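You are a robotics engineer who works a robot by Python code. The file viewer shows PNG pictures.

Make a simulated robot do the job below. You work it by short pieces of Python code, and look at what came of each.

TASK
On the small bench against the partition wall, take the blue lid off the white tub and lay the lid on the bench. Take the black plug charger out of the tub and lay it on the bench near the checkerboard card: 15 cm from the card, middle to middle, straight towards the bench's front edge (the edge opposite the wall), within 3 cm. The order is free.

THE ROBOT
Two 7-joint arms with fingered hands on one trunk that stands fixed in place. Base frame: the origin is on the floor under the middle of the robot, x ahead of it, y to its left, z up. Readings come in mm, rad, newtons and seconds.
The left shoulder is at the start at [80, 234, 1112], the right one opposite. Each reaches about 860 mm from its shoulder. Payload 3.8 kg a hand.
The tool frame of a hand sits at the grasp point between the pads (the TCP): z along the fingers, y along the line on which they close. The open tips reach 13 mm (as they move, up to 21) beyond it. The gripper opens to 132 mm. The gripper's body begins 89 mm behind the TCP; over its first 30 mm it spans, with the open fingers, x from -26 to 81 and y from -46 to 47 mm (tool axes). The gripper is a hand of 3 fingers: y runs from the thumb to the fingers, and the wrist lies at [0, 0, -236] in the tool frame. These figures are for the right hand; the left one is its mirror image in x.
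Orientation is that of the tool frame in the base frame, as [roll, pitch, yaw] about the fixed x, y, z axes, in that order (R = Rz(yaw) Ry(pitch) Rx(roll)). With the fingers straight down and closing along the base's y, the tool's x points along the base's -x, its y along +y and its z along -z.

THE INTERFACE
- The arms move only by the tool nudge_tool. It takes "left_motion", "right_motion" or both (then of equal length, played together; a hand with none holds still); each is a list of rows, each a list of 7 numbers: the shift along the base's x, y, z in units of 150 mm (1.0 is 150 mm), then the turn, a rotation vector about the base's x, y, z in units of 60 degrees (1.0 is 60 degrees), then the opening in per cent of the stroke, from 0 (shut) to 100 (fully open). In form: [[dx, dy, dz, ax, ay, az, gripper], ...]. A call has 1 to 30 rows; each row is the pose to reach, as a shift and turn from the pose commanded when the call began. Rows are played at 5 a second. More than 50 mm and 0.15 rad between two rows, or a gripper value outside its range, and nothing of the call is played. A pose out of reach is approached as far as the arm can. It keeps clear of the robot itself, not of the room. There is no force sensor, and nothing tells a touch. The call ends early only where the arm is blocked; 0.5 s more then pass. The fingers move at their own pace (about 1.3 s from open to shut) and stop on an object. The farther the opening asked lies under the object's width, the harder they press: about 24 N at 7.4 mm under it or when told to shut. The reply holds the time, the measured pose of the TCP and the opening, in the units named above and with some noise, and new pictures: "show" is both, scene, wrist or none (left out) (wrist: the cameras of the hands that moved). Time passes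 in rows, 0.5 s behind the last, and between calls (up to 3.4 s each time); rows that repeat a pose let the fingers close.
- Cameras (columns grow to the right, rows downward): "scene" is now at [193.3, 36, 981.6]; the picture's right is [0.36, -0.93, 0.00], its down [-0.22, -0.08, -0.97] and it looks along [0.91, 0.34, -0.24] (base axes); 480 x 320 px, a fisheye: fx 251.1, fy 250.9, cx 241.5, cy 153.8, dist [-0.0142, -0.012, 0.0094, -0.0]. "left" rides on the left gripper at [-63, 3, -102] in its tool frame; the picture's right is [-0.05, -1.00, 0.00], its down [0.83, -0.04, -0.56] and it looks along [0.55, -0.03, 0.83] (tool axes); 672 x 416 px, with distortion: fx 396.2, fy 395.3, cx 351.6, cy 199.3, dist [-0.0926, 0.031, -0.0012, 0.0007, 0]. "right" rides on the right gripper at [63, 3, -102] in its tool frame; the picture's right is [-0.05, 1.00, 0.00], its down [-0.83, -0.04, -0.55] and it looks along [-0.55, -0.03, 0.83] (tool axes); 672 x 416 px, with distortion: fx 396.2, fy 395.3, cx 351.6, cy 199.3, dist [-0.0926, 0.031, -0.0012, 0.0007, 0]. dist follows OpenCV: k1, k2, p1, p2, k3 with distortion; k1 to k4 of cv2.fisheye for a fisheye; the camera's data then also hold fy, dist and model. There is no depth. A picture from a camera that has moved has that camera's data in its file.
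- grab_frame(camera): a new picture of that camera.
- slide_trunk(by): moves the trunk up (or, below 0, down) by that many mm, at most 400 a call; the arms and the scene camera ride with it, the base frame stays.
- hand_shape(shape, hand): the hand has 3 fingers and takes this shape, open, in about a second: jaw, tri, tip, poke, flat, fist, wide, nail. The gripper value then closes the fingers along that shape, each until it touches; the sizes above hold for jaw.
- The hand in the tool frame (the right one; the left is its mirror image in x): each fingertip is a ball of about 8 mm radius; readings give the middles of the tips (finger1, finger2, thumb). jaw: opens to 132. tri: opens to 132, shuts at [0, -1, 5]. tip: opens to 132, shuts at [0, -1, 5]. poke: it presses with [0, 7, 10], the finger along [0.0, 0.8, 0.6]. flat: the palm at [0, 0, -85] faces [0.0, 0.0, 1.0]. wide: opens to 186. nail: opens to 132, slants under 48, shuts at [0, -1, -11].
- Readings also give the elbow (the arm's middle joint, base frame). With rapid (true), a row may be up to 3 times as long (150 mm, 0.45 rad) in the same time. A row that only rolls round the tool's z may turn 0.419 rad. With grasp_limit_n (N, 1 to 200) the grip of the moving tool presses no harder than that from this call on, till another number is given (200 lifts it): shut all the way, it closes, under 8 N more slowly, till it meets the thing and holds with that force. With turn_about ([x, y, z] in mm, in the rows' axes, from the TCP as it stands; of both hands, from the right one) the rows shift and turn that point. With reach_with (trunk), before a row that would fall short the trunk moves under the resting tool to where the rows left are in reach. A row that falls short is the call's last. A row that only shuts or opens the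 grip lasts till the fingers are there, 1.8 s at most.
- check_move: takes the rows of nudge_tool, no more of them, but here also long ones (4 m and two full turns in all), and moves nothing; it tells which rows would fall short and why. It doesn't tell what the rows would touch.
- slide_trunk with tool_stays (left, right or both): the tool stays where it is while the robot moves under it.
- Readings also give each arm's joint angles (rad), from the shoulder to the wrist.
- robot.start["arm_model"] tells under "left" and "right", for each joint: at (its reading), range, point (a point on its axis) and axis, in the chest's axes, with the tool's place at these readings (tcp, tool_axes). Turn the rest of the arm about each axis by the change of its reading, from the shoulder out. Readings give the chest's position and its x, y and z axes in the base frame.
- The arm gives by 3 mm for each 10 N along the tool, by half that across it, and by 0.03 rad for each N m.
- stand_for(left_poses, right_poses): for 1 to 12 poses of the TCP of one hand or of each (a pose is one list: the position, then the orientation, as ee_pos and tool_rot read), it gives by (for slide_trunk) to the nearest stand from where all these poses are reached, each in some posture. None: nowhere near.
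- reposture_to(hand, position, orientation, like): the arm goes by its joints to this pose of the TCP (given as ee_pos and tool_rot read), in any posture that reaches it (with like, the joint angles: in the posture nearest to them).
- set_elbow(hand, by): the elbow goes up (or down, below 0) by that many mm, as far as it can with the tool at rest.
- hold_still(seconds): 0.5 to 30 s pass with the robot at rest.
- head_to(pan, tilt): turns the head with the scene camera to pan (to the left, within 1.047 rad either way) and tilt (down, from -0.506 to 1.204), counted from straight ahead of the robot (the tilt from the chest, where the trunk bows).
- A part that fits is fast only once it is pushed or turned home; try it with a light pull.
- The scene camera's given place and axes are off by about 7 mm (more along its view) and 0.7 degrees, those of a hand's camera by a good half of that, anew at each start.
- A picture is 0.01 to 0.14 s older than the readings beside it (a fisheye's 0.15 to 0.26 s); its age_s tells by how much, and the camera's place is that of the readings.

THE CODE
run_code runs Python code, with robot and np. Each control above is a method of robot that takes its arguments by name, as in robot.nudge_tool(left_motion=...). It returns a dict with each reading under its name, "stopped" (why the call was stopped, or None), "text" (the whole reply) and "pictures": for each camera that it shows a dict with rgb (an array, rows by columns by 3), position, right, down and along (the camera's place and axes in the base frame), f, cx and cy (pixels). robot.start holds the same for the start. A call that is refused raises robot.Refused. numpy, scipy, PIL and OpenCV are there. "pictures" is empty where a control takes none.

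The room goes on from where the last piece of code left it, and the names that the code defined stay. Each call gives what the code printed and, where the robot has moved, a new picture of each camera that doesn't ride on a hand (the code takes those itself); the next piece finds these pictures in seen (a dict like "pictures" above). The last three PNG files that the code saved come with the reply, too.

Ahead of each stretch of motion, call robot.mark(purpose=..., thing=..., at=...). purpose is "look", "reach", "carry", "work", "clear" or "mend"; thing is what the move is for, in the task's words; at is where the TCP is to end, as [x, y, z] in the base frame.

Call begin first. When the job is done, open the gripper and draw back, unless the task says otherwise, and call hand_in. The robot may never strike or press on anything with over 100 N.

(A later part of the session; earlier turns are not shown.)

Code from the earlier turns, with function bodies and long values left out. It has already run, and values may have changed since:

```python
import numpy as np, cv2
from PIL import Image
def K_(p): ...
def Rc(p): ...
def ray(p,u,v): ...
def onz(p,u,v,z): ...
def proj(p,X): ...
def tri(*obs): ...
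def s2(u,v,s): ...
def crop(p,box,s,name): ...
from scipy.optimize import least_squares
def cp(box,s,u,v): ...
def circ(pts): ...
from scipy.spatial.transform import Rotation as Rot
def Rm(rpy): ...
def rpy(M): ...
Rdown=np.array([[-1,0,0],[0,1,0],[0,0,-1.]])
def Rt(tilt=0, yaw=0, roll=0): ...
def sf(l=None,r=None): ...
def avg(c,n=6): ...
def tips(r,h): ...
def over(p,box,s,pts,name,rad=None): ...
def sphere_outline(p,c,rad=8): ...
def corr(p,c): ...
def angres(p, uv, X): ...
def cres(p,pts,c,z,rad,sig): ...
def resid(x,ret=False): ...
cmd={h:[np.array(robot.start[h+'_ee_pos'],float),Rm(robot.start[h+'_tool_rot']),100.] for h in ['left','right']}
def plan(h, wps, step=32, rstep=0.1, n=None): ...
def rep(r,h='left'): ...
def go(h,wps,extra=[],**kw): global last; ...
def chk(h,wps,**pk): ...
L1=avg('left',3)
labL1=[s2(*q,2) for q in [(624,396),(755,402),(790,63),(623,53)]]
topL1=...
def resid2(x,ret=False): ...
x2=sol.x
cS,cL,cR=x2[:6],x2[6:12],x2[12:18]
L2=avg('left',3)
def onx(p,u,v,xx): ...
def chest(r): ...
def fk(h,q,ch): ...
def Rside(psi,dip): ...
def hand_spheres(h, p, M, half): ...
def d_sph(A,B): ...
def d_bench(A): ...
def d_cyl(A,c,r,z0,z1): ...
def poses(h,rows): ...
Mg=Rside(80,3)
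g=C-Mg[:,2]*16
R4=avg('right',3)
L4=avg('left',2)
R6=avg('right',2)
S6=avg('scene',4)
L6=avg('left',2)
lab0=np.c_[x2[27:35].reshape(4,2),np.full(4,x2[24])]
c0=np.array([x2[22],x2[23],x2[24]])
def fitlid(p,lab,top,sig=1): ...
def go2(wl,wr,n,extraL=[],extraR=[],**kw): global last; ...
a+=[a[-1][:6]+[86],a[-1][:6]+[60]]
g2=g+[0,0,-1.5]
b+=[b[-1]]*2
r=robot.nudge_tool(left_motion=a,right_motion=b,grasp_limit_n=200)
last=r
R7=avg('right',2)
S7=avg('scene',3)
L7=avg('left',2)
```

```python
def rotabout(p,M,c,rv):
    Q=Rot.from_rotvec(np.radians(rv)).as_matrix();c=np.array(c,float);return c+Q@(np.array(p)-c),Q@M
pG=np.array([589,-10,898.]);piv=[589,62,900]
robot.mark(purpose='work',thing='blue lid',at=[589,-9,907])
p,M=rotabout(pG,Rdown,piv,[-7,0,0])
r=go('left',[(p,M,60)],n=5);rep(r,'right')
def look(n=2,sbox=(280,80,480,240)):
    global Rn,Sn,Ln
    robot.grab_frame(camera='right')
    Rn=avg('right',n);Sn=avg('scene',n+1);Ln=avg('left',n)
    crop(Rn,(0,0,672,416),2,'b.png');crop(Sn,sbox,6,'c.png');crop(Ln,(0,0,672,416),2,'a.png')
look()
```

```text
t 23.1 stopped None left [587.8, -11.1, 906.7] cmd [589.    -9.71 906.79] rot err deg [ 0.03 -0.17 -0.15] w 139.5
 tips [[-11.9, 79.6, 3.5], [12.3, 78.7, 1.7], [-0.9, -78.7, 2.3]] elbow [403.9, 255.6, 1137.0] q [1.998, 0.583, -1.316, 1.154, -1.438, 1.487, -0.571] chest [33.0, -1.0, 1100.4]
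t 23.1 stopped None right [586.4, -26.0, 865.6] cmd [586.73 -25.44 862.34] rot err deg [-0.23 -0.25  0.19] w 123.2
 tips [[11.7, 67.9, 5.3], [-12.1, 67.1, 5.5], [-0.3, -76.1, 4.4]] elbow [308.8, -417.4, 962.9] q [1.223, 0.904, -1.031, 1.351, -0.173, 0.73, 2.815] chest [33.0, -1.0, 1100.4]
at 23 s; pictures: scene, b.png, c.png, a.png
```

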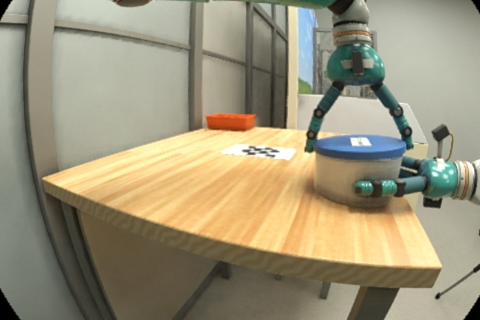

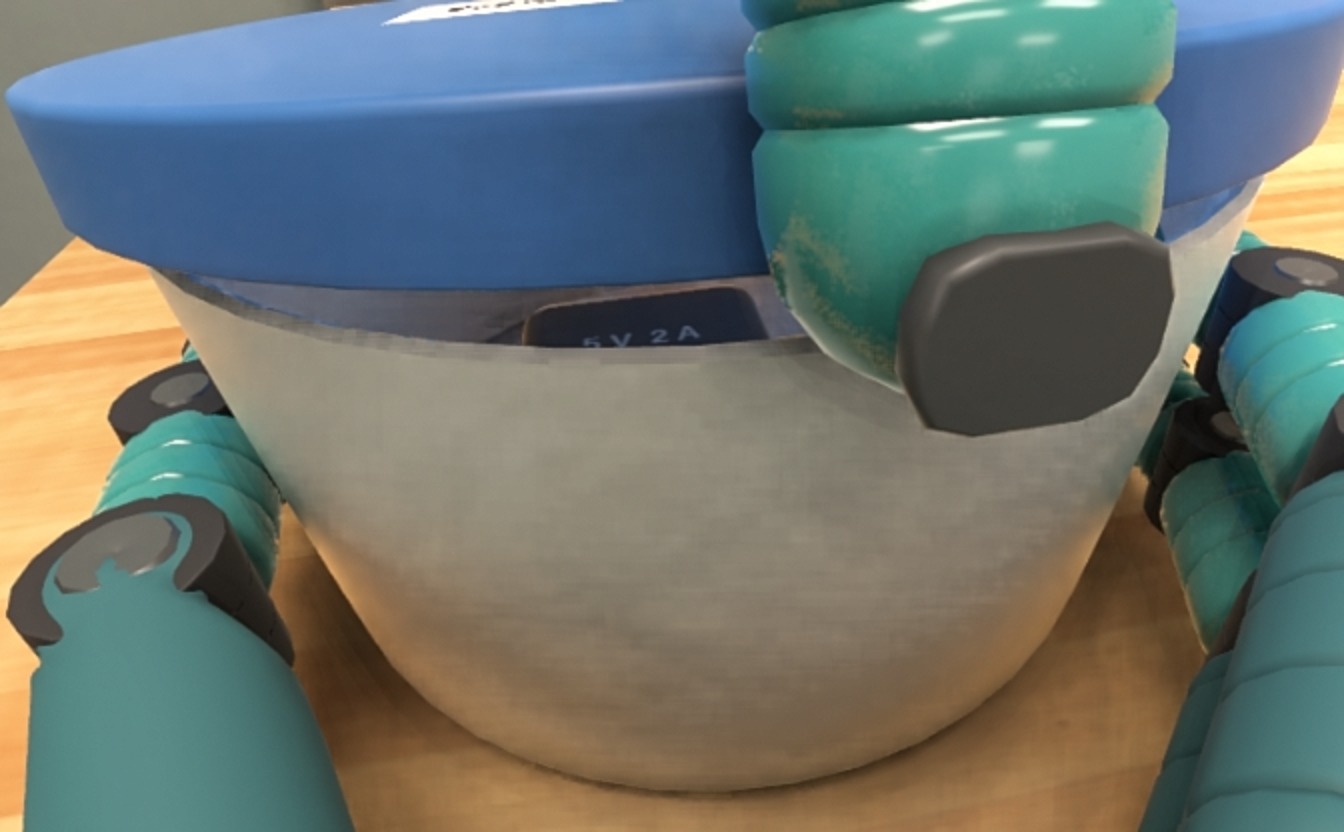

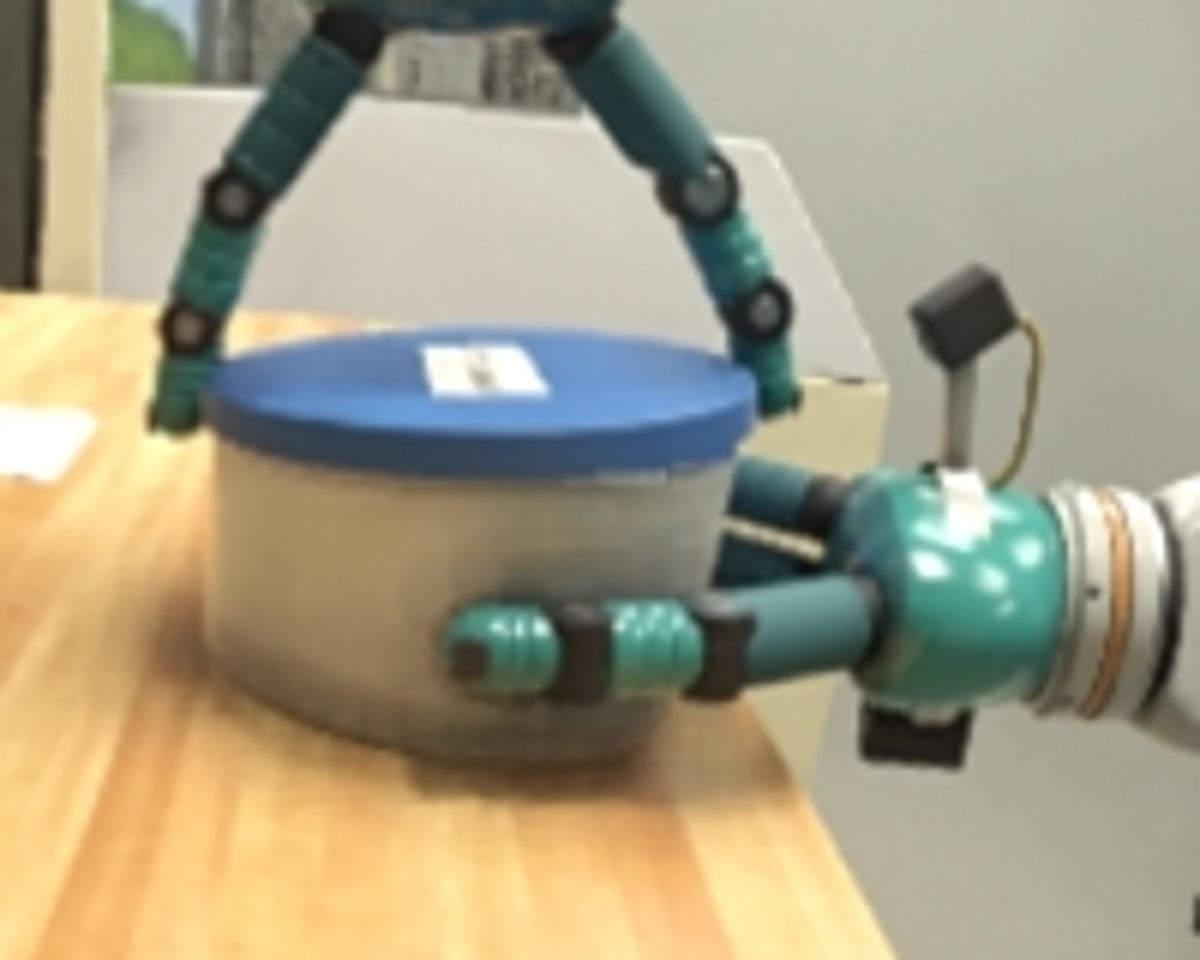

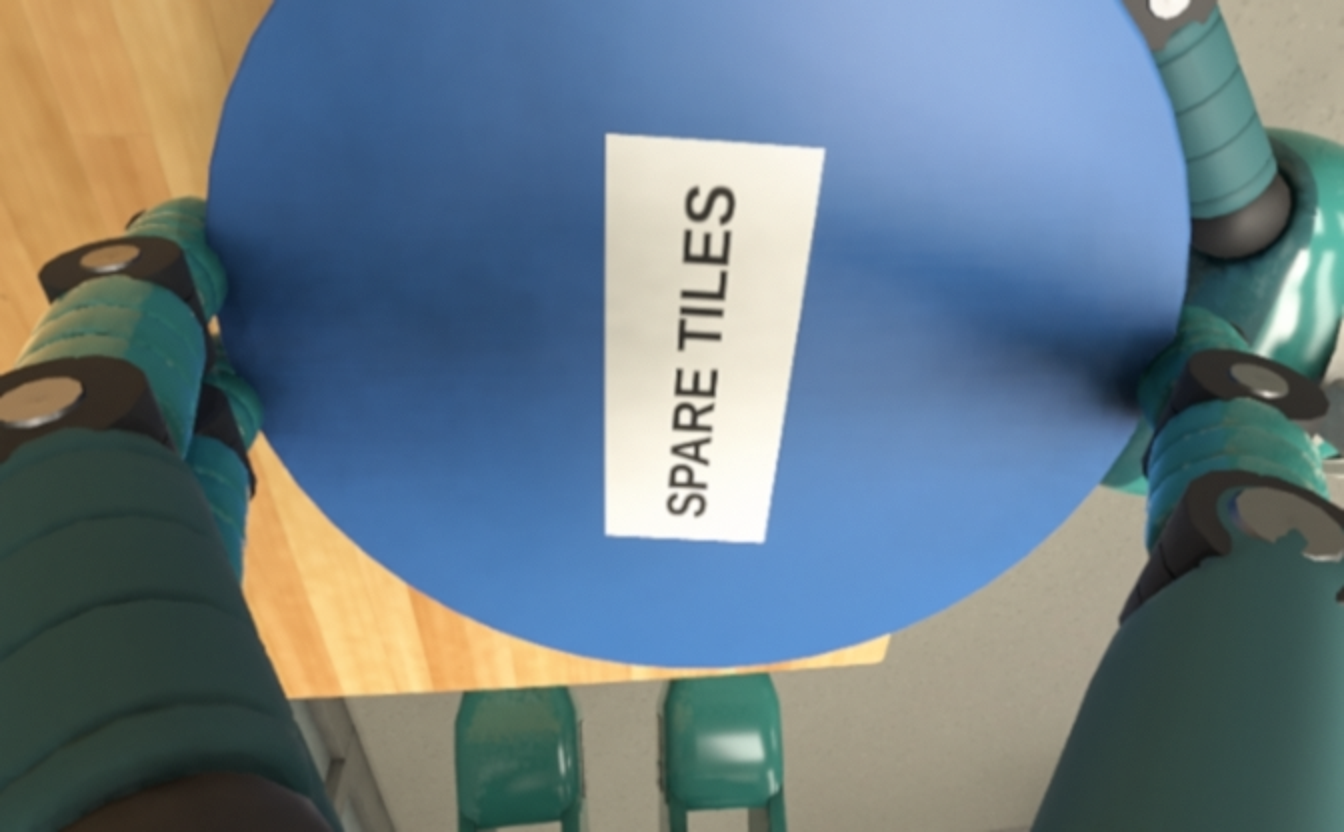

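```python
p1,M1=cmd['left'][:2]
wl=[(p1+[0,2,24],Rot.from_euler('x',-6,degrees=True).as_matrix()@Rdown,60),([578,75,940],Rot.from_euler('x',-2,degrees=True).as_matrix()@Rdown,60),([546,205,895],Rdown,60),([540,225,850],Rdown,60)]
rows=plan('left',wl,step=24)
for p,M,_ in poses('left',rows): print(p,end=' ')
t=robot.check_move(left_motion=rows)['text'];print(t);assert 'every row is in reach' in t
robot.mark(purpose='carry',thing='blue lid',at=[540,225,841])
r=go('left',wl,step=24);rep(r,'right')
look(sbox=(120,80,480,240));crop(Sn,(100,60,480,260),3,'c.png')
```

```text
[589.    -9.37 917.84] [589.    -8.12 929.53] [588.64  -3.48 933.3 ] [587.02  10.62 936.23] [584.15  33.04 938.46] [580.5   59.13 939.75] [576.73  82.15 939.83] [572.02 105.2  937.34] [566.42 129.18 932.14] [560.53 152.37 924.79] [554.94 173.17 915.96] [550.18 190.3  906.41] [546.56 203.02 896.85] [544.05 211.8  885.81] [542.19 218.14 872.07] [540.86 222.41 859.42] [540. 225. 850.] every row is in reach
left fingertips at the last pose, as now bent (base frame): [[552.0, 303.0, 847.0], [528.0, 303.0, 848.0], [539.0, 145.0, 848.0]]
t 26.9 stopped None left [541.1, 225.0, 850.2] cmd [540. 225. 850.] rot err deg [ 0.09 -0.06 -0.03] w 139.2
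 tips [[-11.9, 79.6, 3.5], [12.3, 78.7, 1.7], [-0.9, -78.7, 2.3]] elbow [331.1, 437.1, 1131.6] q [1.817, 1.173, -1.408, 1.67, -1.496, 1.408, -0.674] chest [33.0, -0.9, 1100.3]
t 26.9 stopped None right [586.4, -25.9, 865.5] cmd [586.73 -25.44 862.34] rot err deg [-0.23 -0.23  0.3 ] w 123.3
 tips [[11.6, 69.2, 3.8], [-12.1, 67.1, 5.5], [0.3, -75.6, 4.1]] elbow [309.8, -417.7, 965.5] q [1.236, 0.909, -1.052, 1.351, -0.143, 0.728, 2.796] chest [33.0, -0.9, 1100.3]
at 27 s; pictures: scene, b.png, a.png, c.png
```

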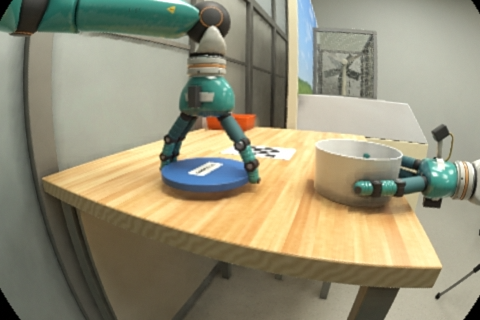

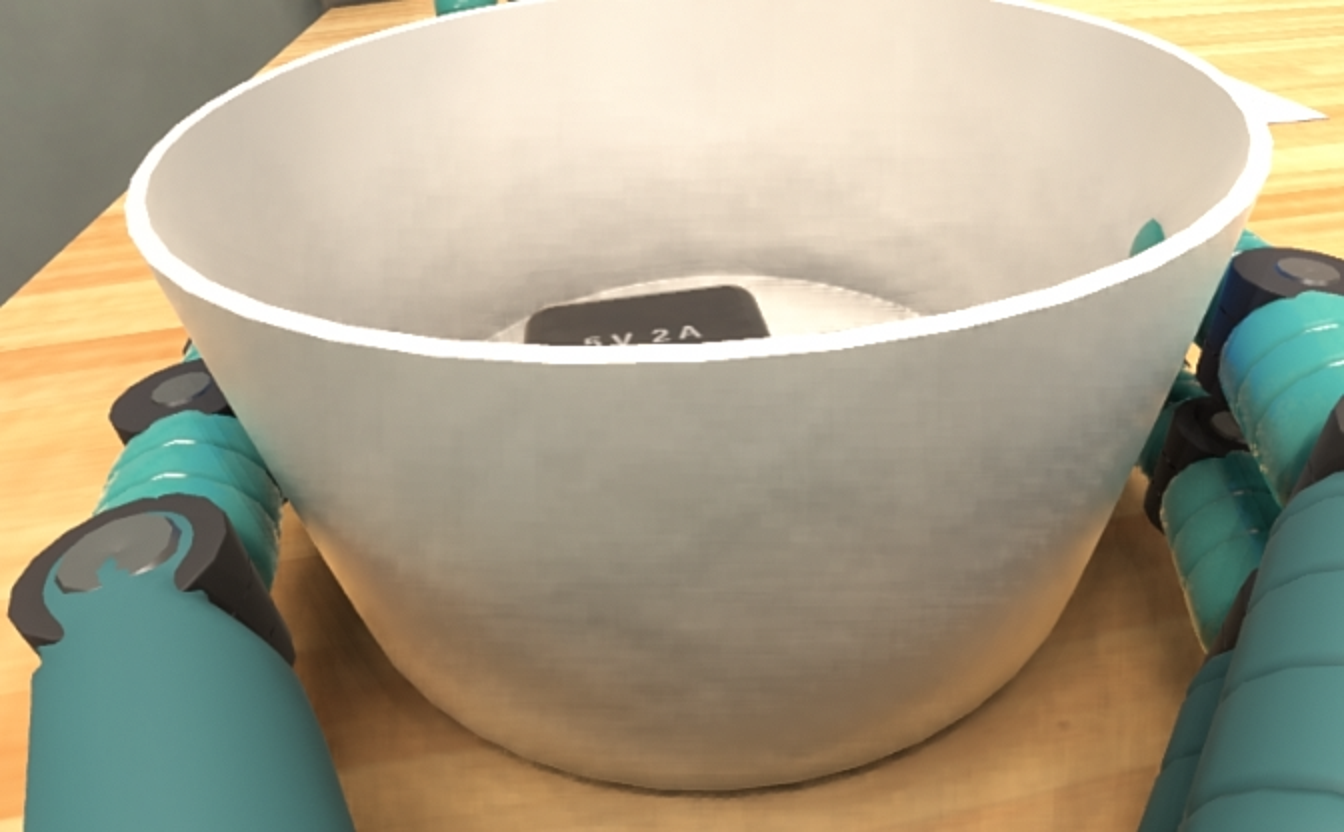

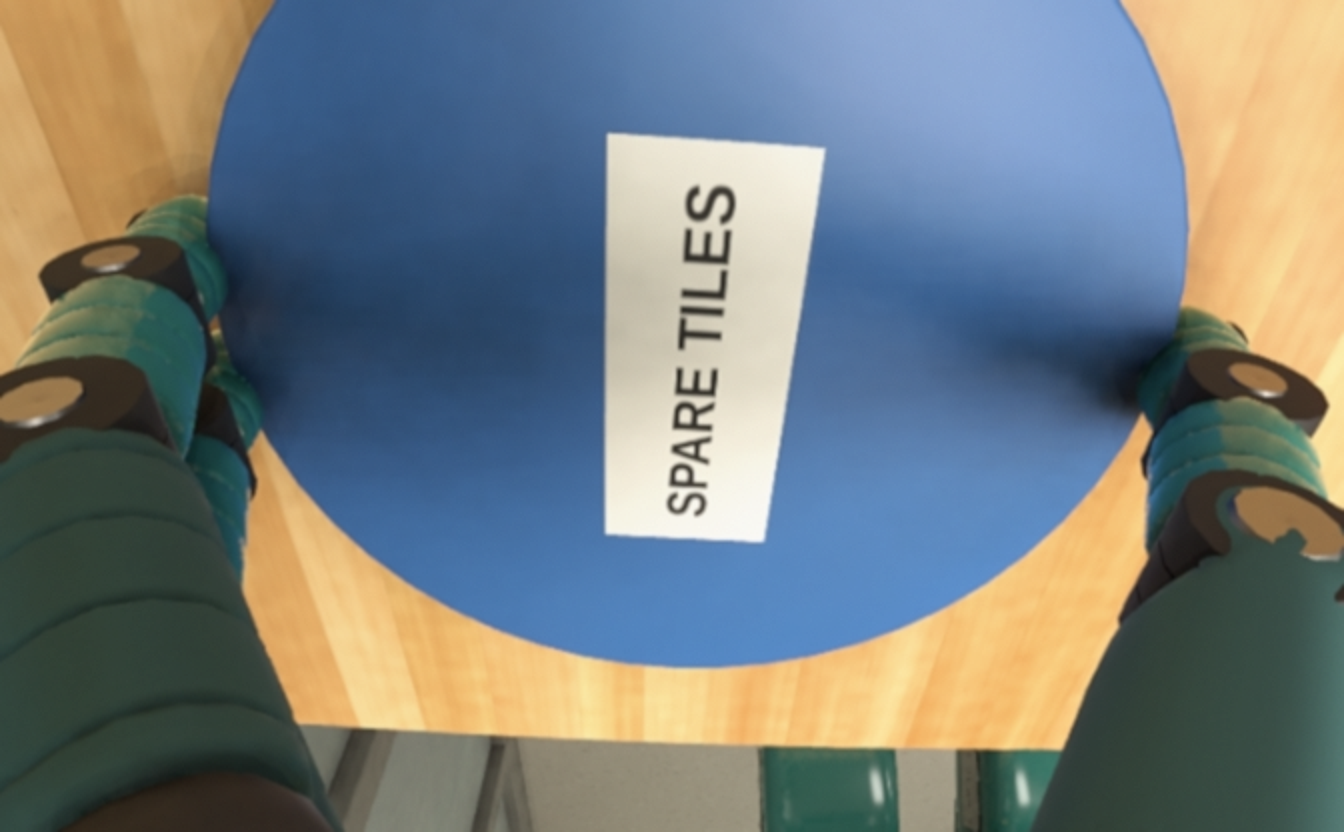

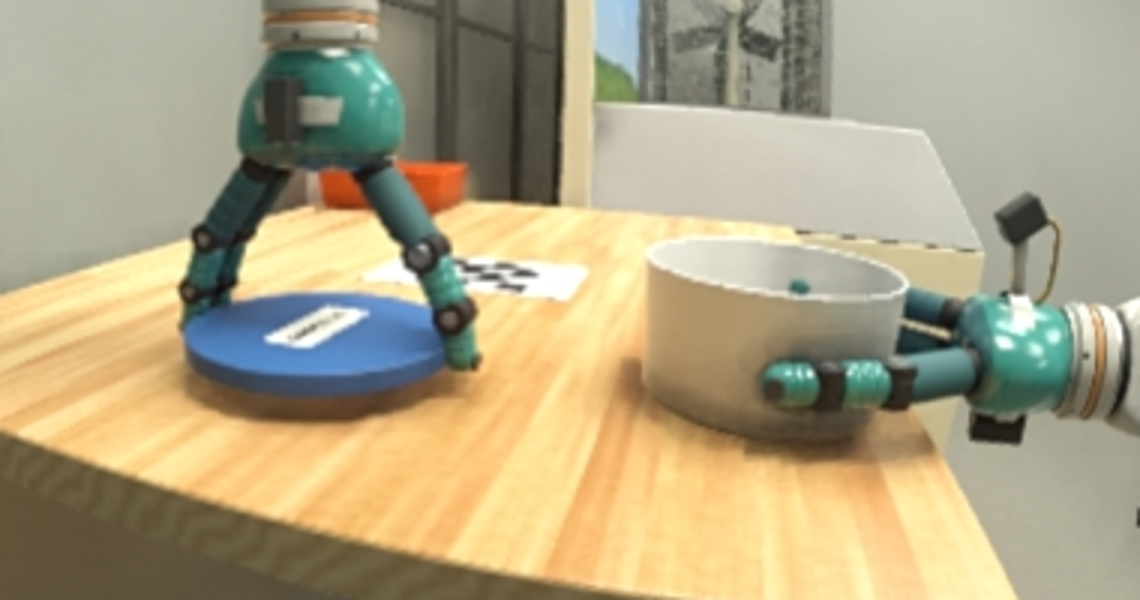

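```python
for z in [850,858,866]: print(z,[onz(corr(Rn,cR),*s2(*q,2),z).round() for q in [(528,308),(748,284),(768,338),(524,343)]])
print('card corner',onz(corr(Rn,cR),*s2(1327,118,2),830.5))
Rin=Rn
a=plan('left',[([540,225,840.5],Rdown,60)],n=3); a+=[a[-1],a[-1][:6]+[77],a[-1][:6]+[90]]
g3=g+[0,0,1]
b=plan('right',[(g3,Mg,55)],n=3); b+=[b[-1],b[-1][:6]+[75],b[-1][:6]+[92]]
r=robot.nudge_tool(left_motion=a,right_motion=b);last=r
cmd['left']=[np.array([540,225,840.5]),Rdown,90];cmd['right']=[g3,Mg,92]
rep(r,'left');rep(r,'right')
look();crop(Sn,(100,60,480,260),3,'c.png')
```

```text
850 [array([555.,  19., 850.]), array([599.,  17., 850.]), array([598.,  -4., 850.]), array([555.,   6., 850.])]
858 [array([557.,   4., 858.]), array([596.,   3., 858.]), array([596., -16., 858.]), array([556.,  -7., 858.])]
866 [array([558., -10., 866.]), array([593., -12., 866.]), array([593., -28., 866.]), array([558., -20., 866.])]
card corner [842.65 121.75 830.5 ]
t 30.0 stopped None left [539.8, 223.5, 840.8] cmd [540.  225.  840.5] rot err deg [ 0.09 -0.06 -0.03] w 168.7
 tips [[-11.4, 91.5, -5.9], [11.6, 91.0, -6.9], [0.1, -92.6, -6.9]] elbow [331.8, 438.8, 1127.3] q [1.801, 1.168, -1.412, 1.67, -1.508, 1.393, -0.672] chest [33.2, -0.9, 1100.3]
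t 30.0 stopped None right [586.5, -26.6, 864.7] cmd [586.73 -25.44 864.84] rot err deg [-0.04 -0.13  0.13] w 172.5
 tips [[12.4, 94.0, -6.9], [-12.3, 94.8, -8.9], [0.8, -94.3, -9.2]] elbow [310.5, -419.8, 962.3] q [1.236, 0.913, -1.052, 1.354, -0.14, 0.73, 2.798] chest [33.2, -0.9, 1100.3]
at 30 s; pictures: scene, b.png, a.png, c.png
```

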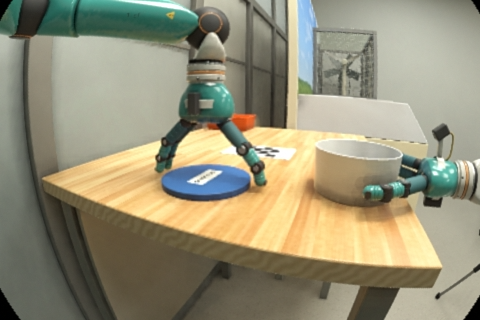

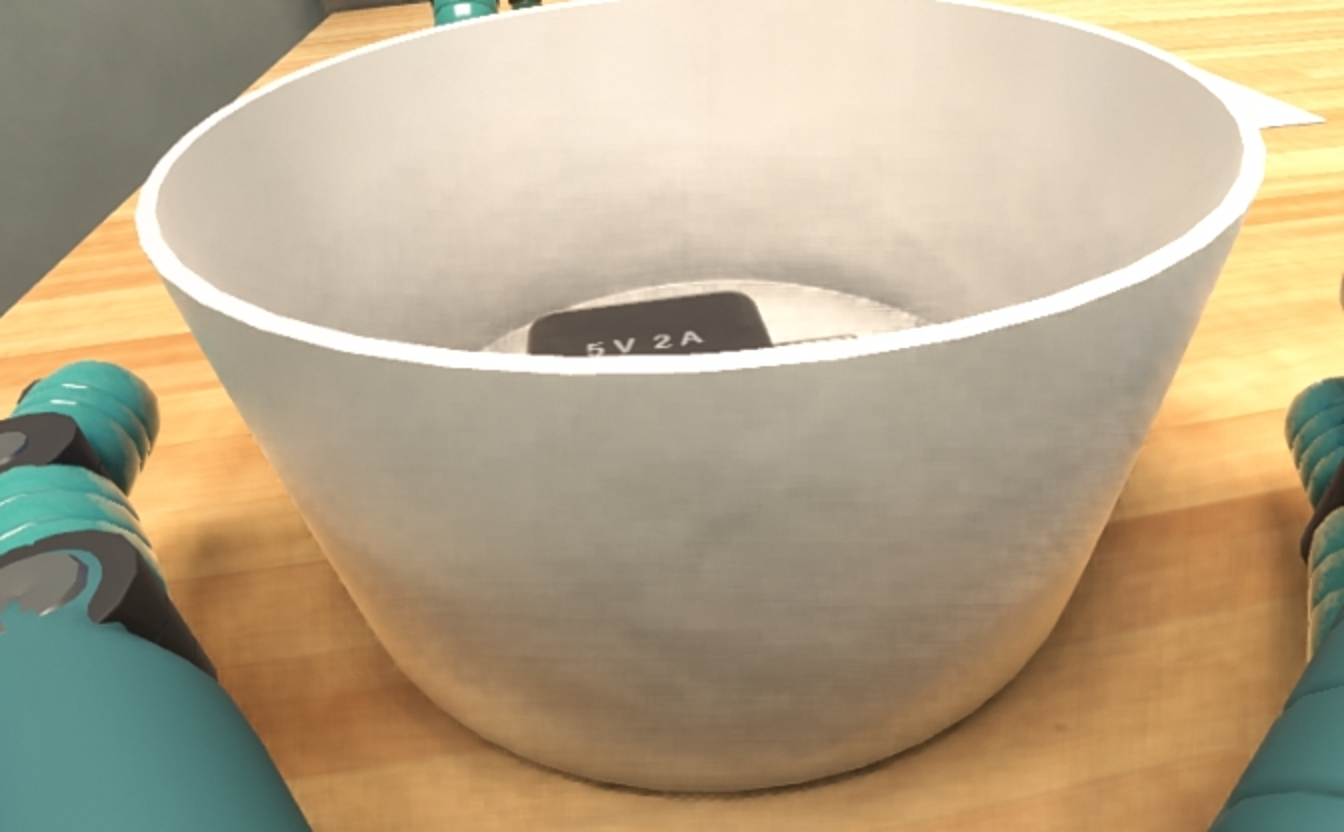

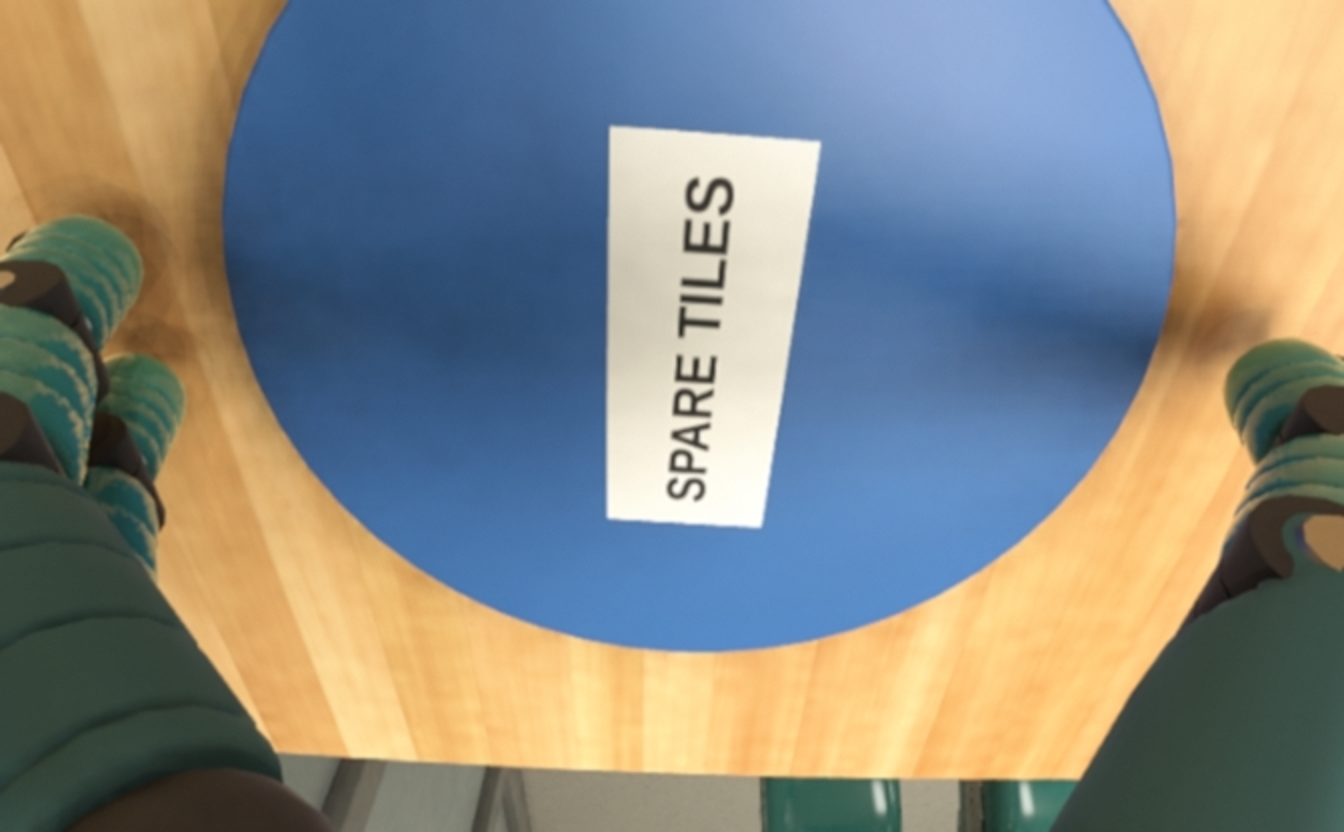

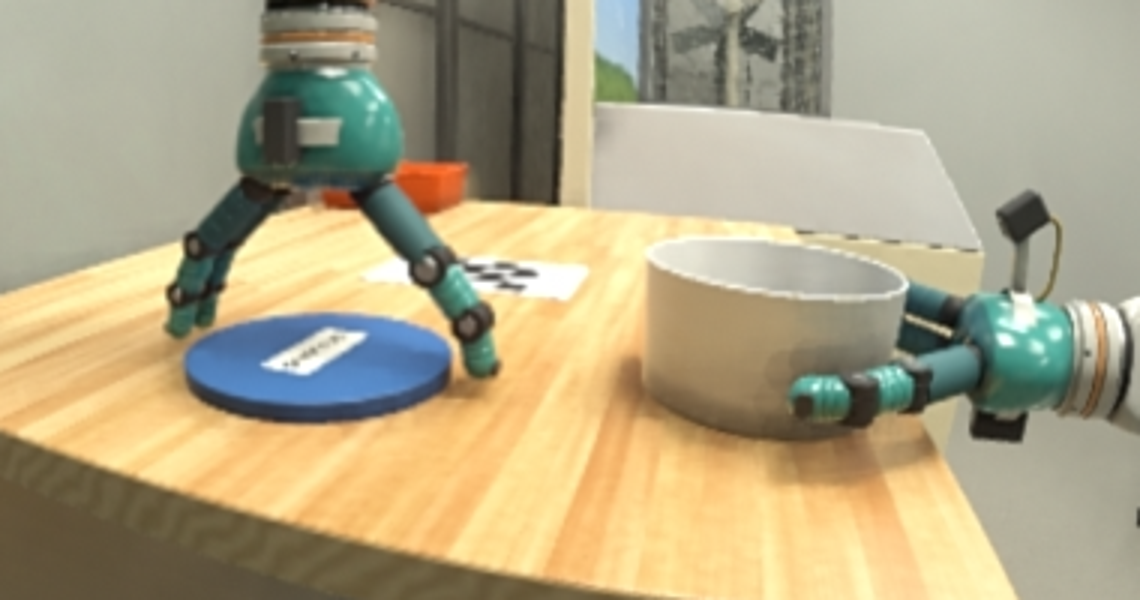

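```python
Rin2=Rn
wl=[([540,220,885],Rt(2),88),([548,140,945],Rt(11),62),([556,-10,940],Rt(20),36)]
gb=g3-Mg[:,2]*75+[0,0,8]
wr=[(gb,Mg,95),([540,-195,930],Rside(70,10),80)]
a=plan('left',wl,n=16);b=plan('right',wr,n=16)
m=[]
for (p,M,gg),(p2,M2,g2_) in zip(poses('left',a),poses('right',b)):
    A=hand_spheres('left',p,M,gg*.93+8);B=hand_spheres('right',p2,M2,g2_*.93+8)
    m.append([d_sph(A,B),d_cyl(A,[587,-11],70,830,901),d_cyl(A,[538,224],73,830,840),d_cyl(B,[587,-11],70,830,901),d_bench(B)])
print(np.array(m).round())
t=robot.check_move(left_motion=a,right_motion=b)['text'];print(t);assert 'every row is in reach' in t and np.min(m)>2
robot.mark(purpose='reach',thing='black plug charger',at=[578,-12,848])
r=go2(wl,wr,16)
look();crop(Sn,(200,40,480,240),4,'c.png')
```

```text
[[147.  74.  17.  16.  15.]
 [155.  73.  27.  21.  15.]
 [166.  71.  39.  26.  16.]
 [176.  68.  51.  33.  19.]
 [184.  61.  64.  41.  22.]
 [188.  52.  76.  50.  28.]
 [190.  44.  86.  61.  38.]
 [188.  37.  90.  71.  45.]
 [183.  32.  89.  81.  53.]
 [177.  31.  89.  90.  63.]
 [169.  31.  92.  98.  74.]
 [160.  30. 100. 105.  84.]
 [150.  29. 111. 111.  93.]
 [141.  26. 123. 117. 101.]
 [133.  23. 134. 121. 107.]
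 [127.  22. 142. 124. 112.]]
every row is in reach
left fingertips at the last pose, as now bent (base frame): [[565.0, 80.0, 950.0], [542.0, 80.0, 943.0], [553.0, -103.0, 947.0]]
right fingertips at the last pose, as now bent (base frame): [[627.0, -232.0, 943.0], [625.0, -237.0, 920.0], [449.0, -172.0, 932.0]]
t 33.7 stopped None left [554.2, -10.9, 939.7] cmd [556. -10. 940.] rot err deg [-0.14  0.18  0.16] w 66.8
 tips [[-12.0, 39.8, 4.7], [12.1, 39.9, 4.8], [-0.4, -43.8, 4.2]] elbow [395.2, 274.8, 1169.8] q [2.087, 0.682, -1.377, 1.634, -1.737, 1.475, -0.143] chest [33.0, -0.9, 1100.8]
t 33.7 stopped None right [539.1, -194.7, 930.8] cmd [ 540. -195.  930.] rot err deg [0.25 0.07 0.27] w 134.2
 tips [[11.4, 74.0, 3.8], [-12.0, 75.8, 2.9], [0.0, -72.4, 4.5]] elbow [203.9, -533.0, 1067.1] q [1.033, 1.482, -0.918, 1.745, 0.019, 0.681, 2.836] chest [33.0, -0.9, 1100.8]
at 34 s; pictures: scene, b.png, a.png, c.png
```

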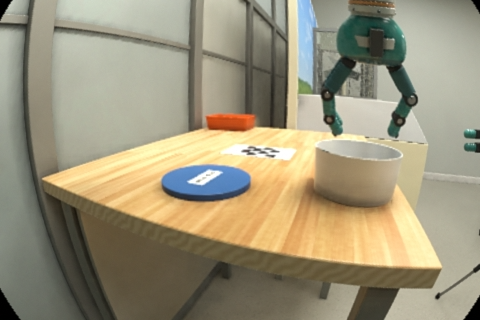

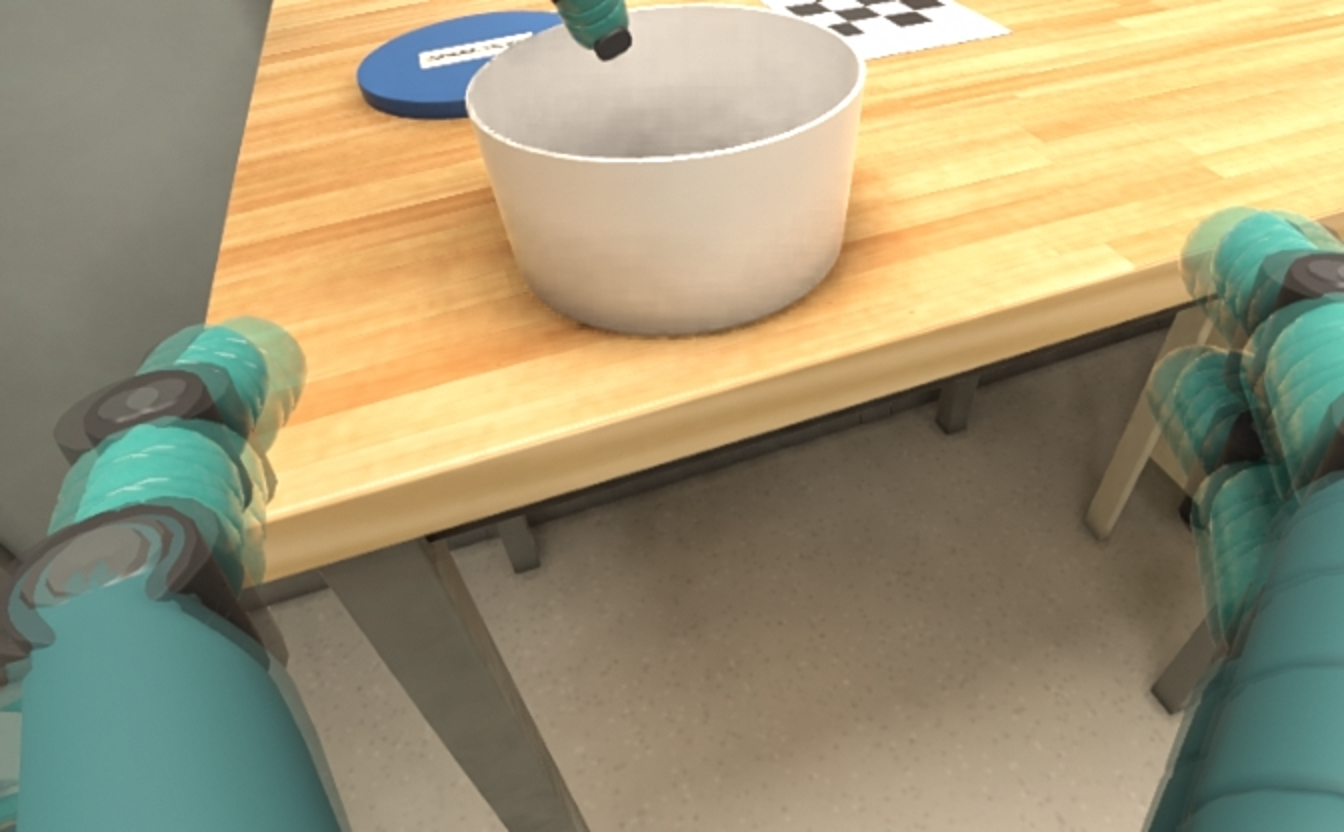

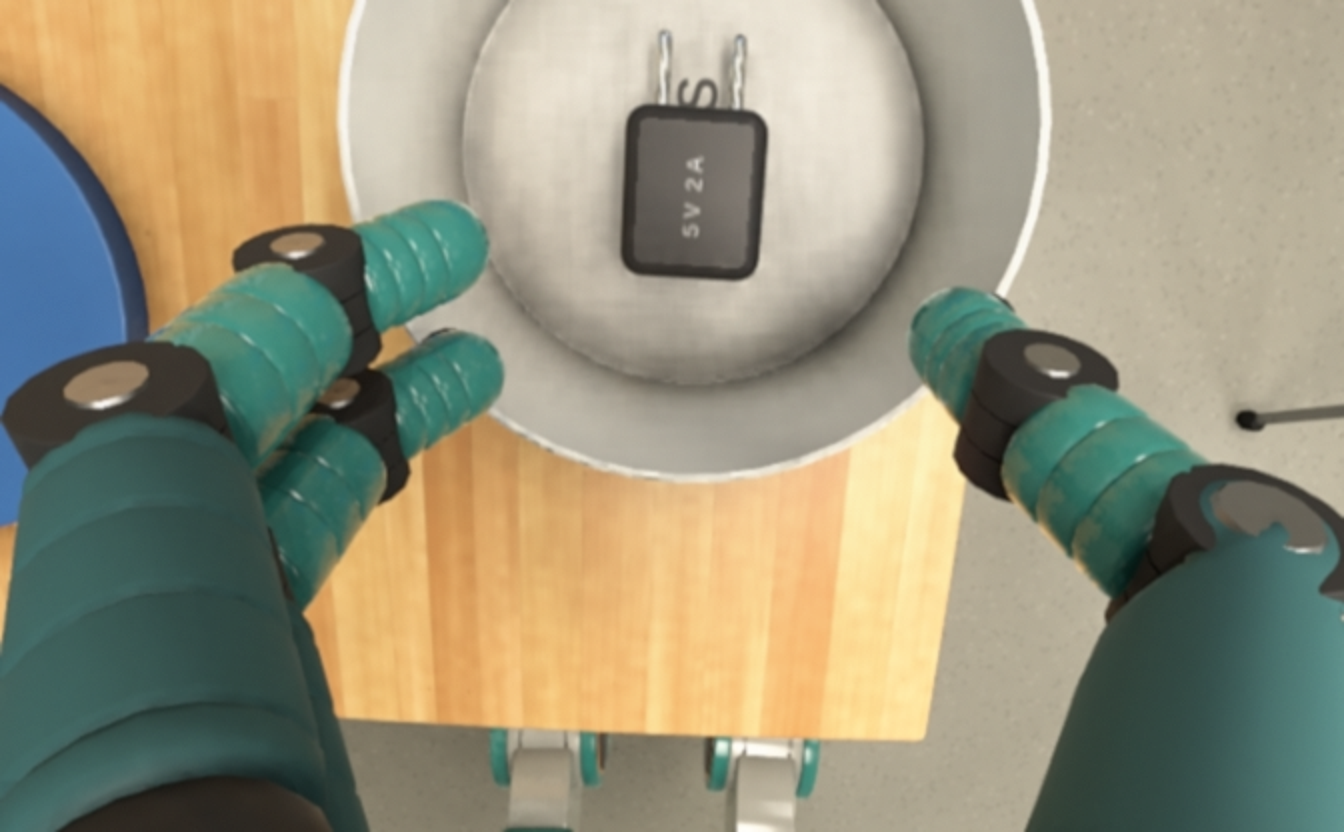

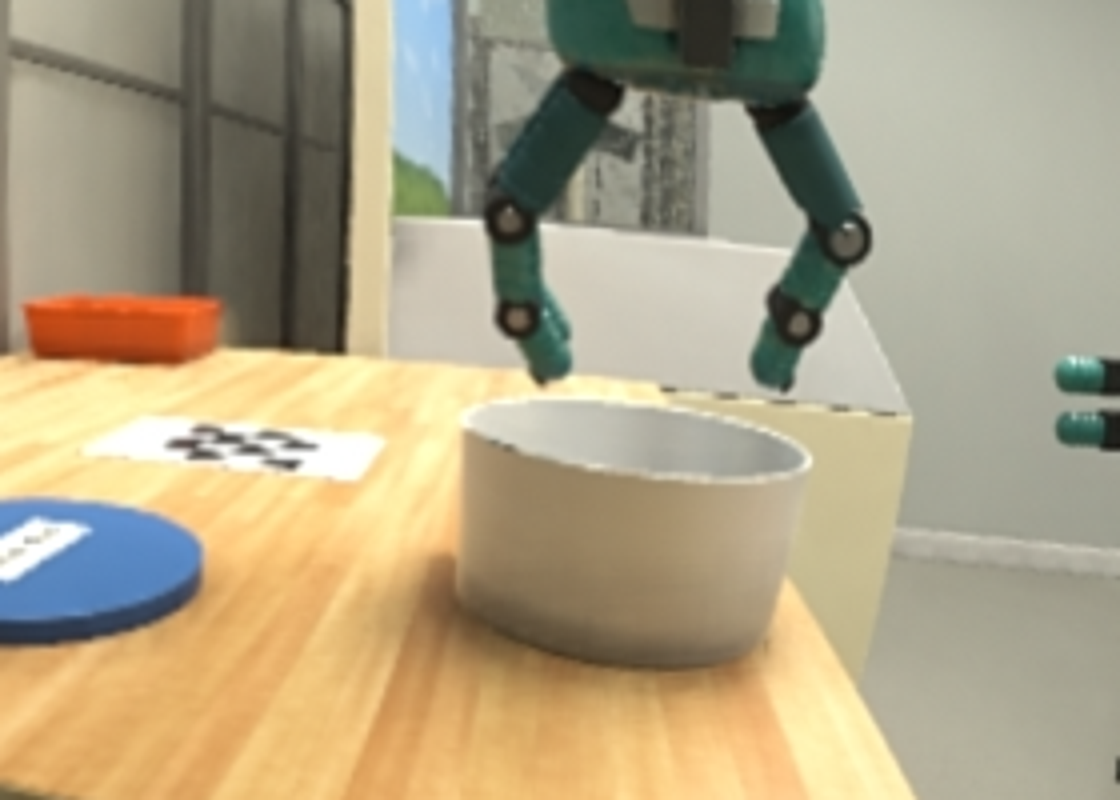

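```python
L8=avg('left',3);R8=avg('right',3);S8=avg('scene',3)
l=corr(L8,cL);rr=corr(Rin2,cR)
for a,b in [((691,233),(595,348)),((693,213),(624,345)),((694,187),(663,341)),((696,164),(692,337))]: print(tri((l,*s2(*a,2)),(rr,*s2(*b,2))))
for z in [853,857]:
    print(z,[onz(l,*s2(*q,2),z).round(1) for q in [(626,104),(769,110),(757,282),(620,273),(664,30),(741,35)]])
print('rim',circ([onz(l,*s2(*q,2),901) for q in [(354,0),(338,100),(350,210),(520,435),(690,484),(830,457),(925,393),(1012,285),(1050,120),(1031,0)]]))
for z in [832,834]:print('floor',circ([onz(l,*s2(*q,2),z) for q in [(510,0),(465,140),(520,305),(690,384),(850,320),(922,150),(878,0)]]))
s_=corr(S8,cS);pL=np.array(last['left_ee_pos']);ML=Rm(last['left_tool_rot'])
def onplane(p,u,v,P0,n):
    d=ray(p,u,v);o=p['position'];return o+d*((P0-o)@n)/(d@n)
for n,q,xx in [('fb',(592,88),12),('f2',(510,216),22),('f3',(518,319),21),('ft',(548,358),12),('tb',(777,110),0),('t2',(847,240),10),('t3',(799,325),9),('tt',(773,366),0)]:
    X=onplane(s_,*cp((200,40),4,*q),pL+ML[:,0]*xx,ML[:,0]);print(n,(X-pL)@ML)
for n,q,xx in [('f2',(106,385),-23),('f3',(296,244),-22),('t2',(1266,517),-11),('t3',(1051,359),-10)]:
    X=onplane(l,*s2(*q,2),pL+ML[:,0]*xx,ML[:,0]);print(n,(X-pL)@ML)
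r8=corr(R8,cR)
print('card',[onz(r8,*s2(*q,2),830.5).round(1) for q in [(1011,33),(866,58),(768,3)]])
crop(R8,(350,0,530,50),7,'a.png')
```

```text
(array([567.96, -10.07, 860.44]), [np.float64(0.17070733737690527), np.float64(0.17070733737664548)])
(array([572.79, -10.32, 860.4 ]), [np.float64(0.24783193538673978), np.float64(0.24783193538676435)])
(array([579.16, -10.26, 860.08]), [np.float64(0.17373937599704029), np.float64(0.1737393759974944)])
(array([584.34, -10.45, 860.18]), [np.float64(0.5206012879326133), np.float64(0.5206012879324976)])
853 [array([598.9,   7.6, 853. ]), array([599.3, -28.2, 853. ]), array([556., -28., 853.]), array([556.6,   7.9, 853. ]), array([616.9,  -1.1, 853. ]), array([616.7, -20.1, 853. ])]
857 [array([598.5,   7.3, 857. ]), array([598.9, -27.8, 857. ]), array([556.4, -27.6, 857. ]), array([557. ,   7.6, 857. ]), array([616.1,  -1.3, 857. ]), array([616. , -19.9, 857. ])]
rim (array([587.2, -10. ,  69.9]), np.float64(0.46))
floor (array([587.4, -10.1,  64.6]), np.float64(0.71))
floor (array([587.3, -10.1,  64.1]), np.float64(0.7))
fb [ 12.    30.81 -89.74]
f2 [ 22.    55.61 -49.46]
f3 [ 21.    51.68 -13.77]
ft [12.   40.51  4.23]
tb [ -0.   -31.67 -86.05]
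t2 [ 10.   -58.9  -48.61]
t3 [  9.   -47.11 -16.11]
tt [  0.   -42.98   4.79]
f2 [-23.    53.55 -49.2 ]
f3 [-22.    50.74 -15.32]
t2 [-11.   -59.94 -47.4 ]
t3 [-10.   -48.47 -15.16]
card [array([848.8, 127.6, 830.5]), array([749.4, 129.7, 830.5]), array([740.1, 251.3, 830.5])]
at 34 s; pictures: a.png
```

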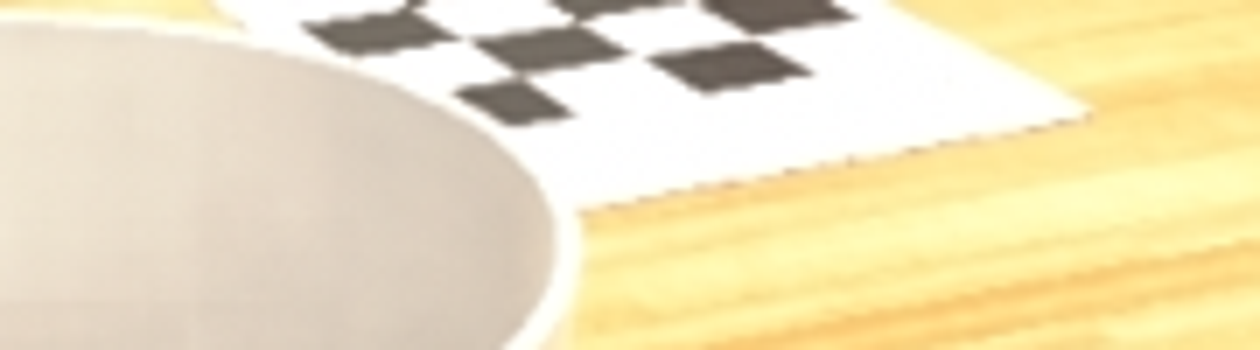

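```python
from scipy.optimize import brentq
def fing(half):
    base=np.array([31,-87.4]);tip=np.array([half,4.5])
    k=lambda a: base+46.5*np.array([np.sin(a),np.cos(a)])
    a=brentq(lambda a: np.linalg.norm(k(a)-tip)-55.1,0.15,0.9);k2=k(a)
    u=(tip-k2)/55.1;nrm=np.array([u[1],-u[0]]);k3=k2+34.1*u+1.9*nrm
    return base,k2,k3,tip
print(fing(41.8),fing(29.5))
def hs(p,M,half):
    b,k2,k3,t=fing(half);out=[]
    for xx,sg in [(12,1),(-12,1),(0,-1)]:
        J=np.array([[xx,sg*b[0],b[1],9.5],[xx,sg*k2[0],k2[1],9.5],[xx,sg*k3[0],k3[1],8.8],[xx,sg*t[0],t[1],8]])
        for a_,b_ in zip(J[:-1],J[1:]):
            for s in np.linspace(0,1,9): out.append(a_+(b_-a_)*s)
    out=np.array(out);return p+out[:,:3]@M.T,out[:,3]
TC=np.array([587.2,-10.0])
def d_wall(A):
    X=A[0];r=np.linalg.norm(X[:,:2]-TC,axis=1);z=X[:,2];zz=np.clip(z,832,901);rw=np.interp(zz,[832,901],[64,68.3])
    d=np.where(z>901,np.hypot(rw-r,z-901),rw-r)-A[1];return d.min()
for th in [0,8,12,16,20,25]:
    best=[]
    for yaw in [0,-5,-10]:
      for xt in [578,581]:
        M=Rt(th,yaw);op=43+abs(yaw)*.4;zt=851.5
        c=[(round(d_wall(hs(np.array([xt,-10+dy,zt])-M[:,2]*4.5,M,op/2+8)),1),dy) for dy in [0,-1,-2]]
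        best.append((yaw,xt,float(max(c)[0]),max(c)[1]))
    print(th,best)
for xx in [768,774,780]:
    print(xx,[(t,sf([[xx,58,855,*rpy(Rt(t,-14))]])) for t in [18,21,24,27,30,33]])
```

```text
(array([ 31. , -87.4]), array([ 56.59, -48.58]), array([ 49.27, -15.22]), array([41.8,  4.5])) (array([ 31. , -87.4]), array([ 51.88, -45.85]), array([ 39.77, -13.92]), array([29.5,  4.5]))
0 [(0, 578, 4.2, -2), (0, 581, 4.8, -1), (-5, 578, 3.9, -1), (-5, 581, 4.6, -1), (-10, 578, 3.5, 0), (-10, 581, 4.1, 0)]
8 [(0, 578, 1.5, -2), (0, 581, 2.9, -2), (-5, 578, 1.4, -2), (-5, 581, 2.4, -2), (-10, 578, 1.2, -1), (-10, 581, 2.2, -1)]
12 [(0, 578, -0.3, -2), (0, 581, 1.2, -2), (-5, 578, 0.1, -2), (-5, 581, 1.4, -2), (-10, 578, -0.4, -1), (-10, 581, 0.6, -1)]
16 [(0, 578, -2.2, -2), (0, 581, -0.5, -2), (-5, 578, -1.8, -2), (-5, 581, -0.4, -2), (-10, 578, -2.0, -2), (-10, 581, -0.5, -2)]
20 [(0, 578, -4.1, -2), (0, 581, -2.4, -2), (-5, 578, -3.8, -2), (-5, 581, -2.2, -2), (-10, 578, -3.4, -2), (-10, 581, -2.1, -2)]
25 [(0, 578, -6.5, -2), (0, 581, -4.7, -2), (-5, 578, -6.2, -2), (-5, 581, -4.5, -2), (-10, 578, -5.8, -2), (-10, 581, -4.4, -2)]
768 [(18, None), (21, None), (24, None), (27, -100.0), (30, -100.0), (33, -100.0)]
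774 [(18, None), (21, None), (24, None), (27, -100.0), (30, -100.0), (33, -100.0)]
780 [(18, None), (21, None), (24, None), (27, None), (30, -100.0), (33, -100.0)]
at 34 s; pictures: scene
```

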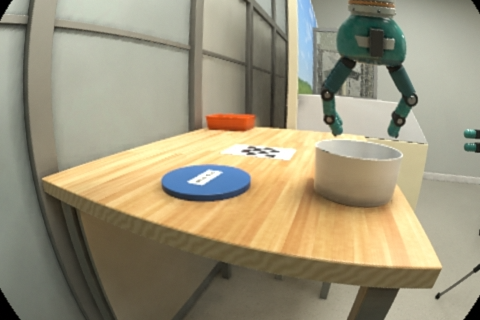

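```python
M=Rt(7,0);pk=np.array([580.5,-11.3,851.5])-M[:,2]*4.5;print(pk)
chk('left',[(pk+[-3,0,60],M,24),(pk,M,24)])
for xx in [770,780]:
  for t in [18,22,26,30,34]:
    rows=plan('left',[([680,30,940],Rt(t*.8,-8),24),([xx,57,857],Rt(t,-14),24)],n=12)
    print(xx,t,robot.check_move(left_motion=rows)['text'].split('left fingertips')[0].replace('\n',' | ')[:450])
```

```text
[579.95 -11.3  855.97]
every row is in reach
left fingertips at the last pose, as now bent (base frame): [[592.0, 29.0, 853.0], [568.0, 29.0, 850.0], [580.0, -54.0, 852.0]]
770 18 left hand would fall short: row 10, 11, 12 (row 10: the arm is stretched; short by 13.0 mm and 0.017 rad; the last pose is in reach with the trunk moved by -100.0 mm; with reach_with the robot looks for a place from which the rows are in reach) | 
770 22 every row is in reach | 
770 26 every row is in reach | 
770 30 every row is in reach | 
770 34 every row is in reach | 
780 18 left hand would fall short: row 9, 10, 11, 12 (row 9: the arm is stretched; short by 7.0 mm and 0.0 rad; no clear posture reaches the last pose from here; it does with the tool turned by [-0.122, -0.506, 0.0] rad about the base axes; with reach_with the robot looks for a place from which the rows are in reach) | 
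780 22 left hand would fall short: row 11, 12 (row 11: the arm is stretched; short by 9.0 mm and 0.0 rad; the last pose is in reach with the trunk moved by -50.0 mm; with reach_with the robot looks for a place from which the rows are in reach) | 
780 26 every row is in reach | 
780 30 every row is in reach | 
780 34 every row is in reach |
at 34 s; pictures: scene
```

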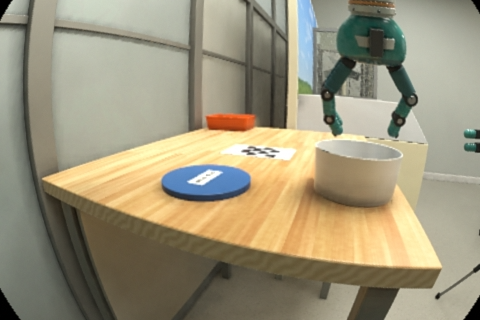

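```python
Mp=Rt(7,0);pk=np.array([580.5,-11.0,851.5])-Mp[:,2]*4.5
wl=[([573,-10.3,912],Rt(10),25),(pk+[-0.5,0.5,24],Mp,24)]
rows=plan('left',wl,step=14,rstep=0.06)
print([round(float(d_wall(hs(p,M,gg*.93+8))),1) for p,M,gg in poses('left',rows)])
robot.mark(purpose='reach',thing='black plug charger',at=[float(v) for v in pk])
r=go('left',wl,step=14,rstep=0.06)
look(3);crop(Sn,(280,70,440,220),6,'c.png');print(tips(r,'left'))
```

```text
[22.7, 21.0, 20.2, 18.1, 14.4, 11.5, 9.2]
t 36.0 stopped None left [580.0, -10.6, 880.5] cmd [579.45 -10.5  879.97] rot err deg [0.09 0.24 0.22] w 44.9
 tips [[-12.1, 30.9, 4.9], [12.2, 30.7, 4.9], [0.1, -31.1, 3.4]] elbow [404.1, 246.6, 1129.0] q [1.991, 0.565, -1.375, 1.288, -1.602, 1.471, -0.41] chest [33.1, -0.9, 1100.8]
[[592.48  20.35 877.11]
 [568.35  20.07 874.25]
 [580.42 -41.69 877.06]]
at 36 s; pictures: scene, b.png, a.png, c.png
```

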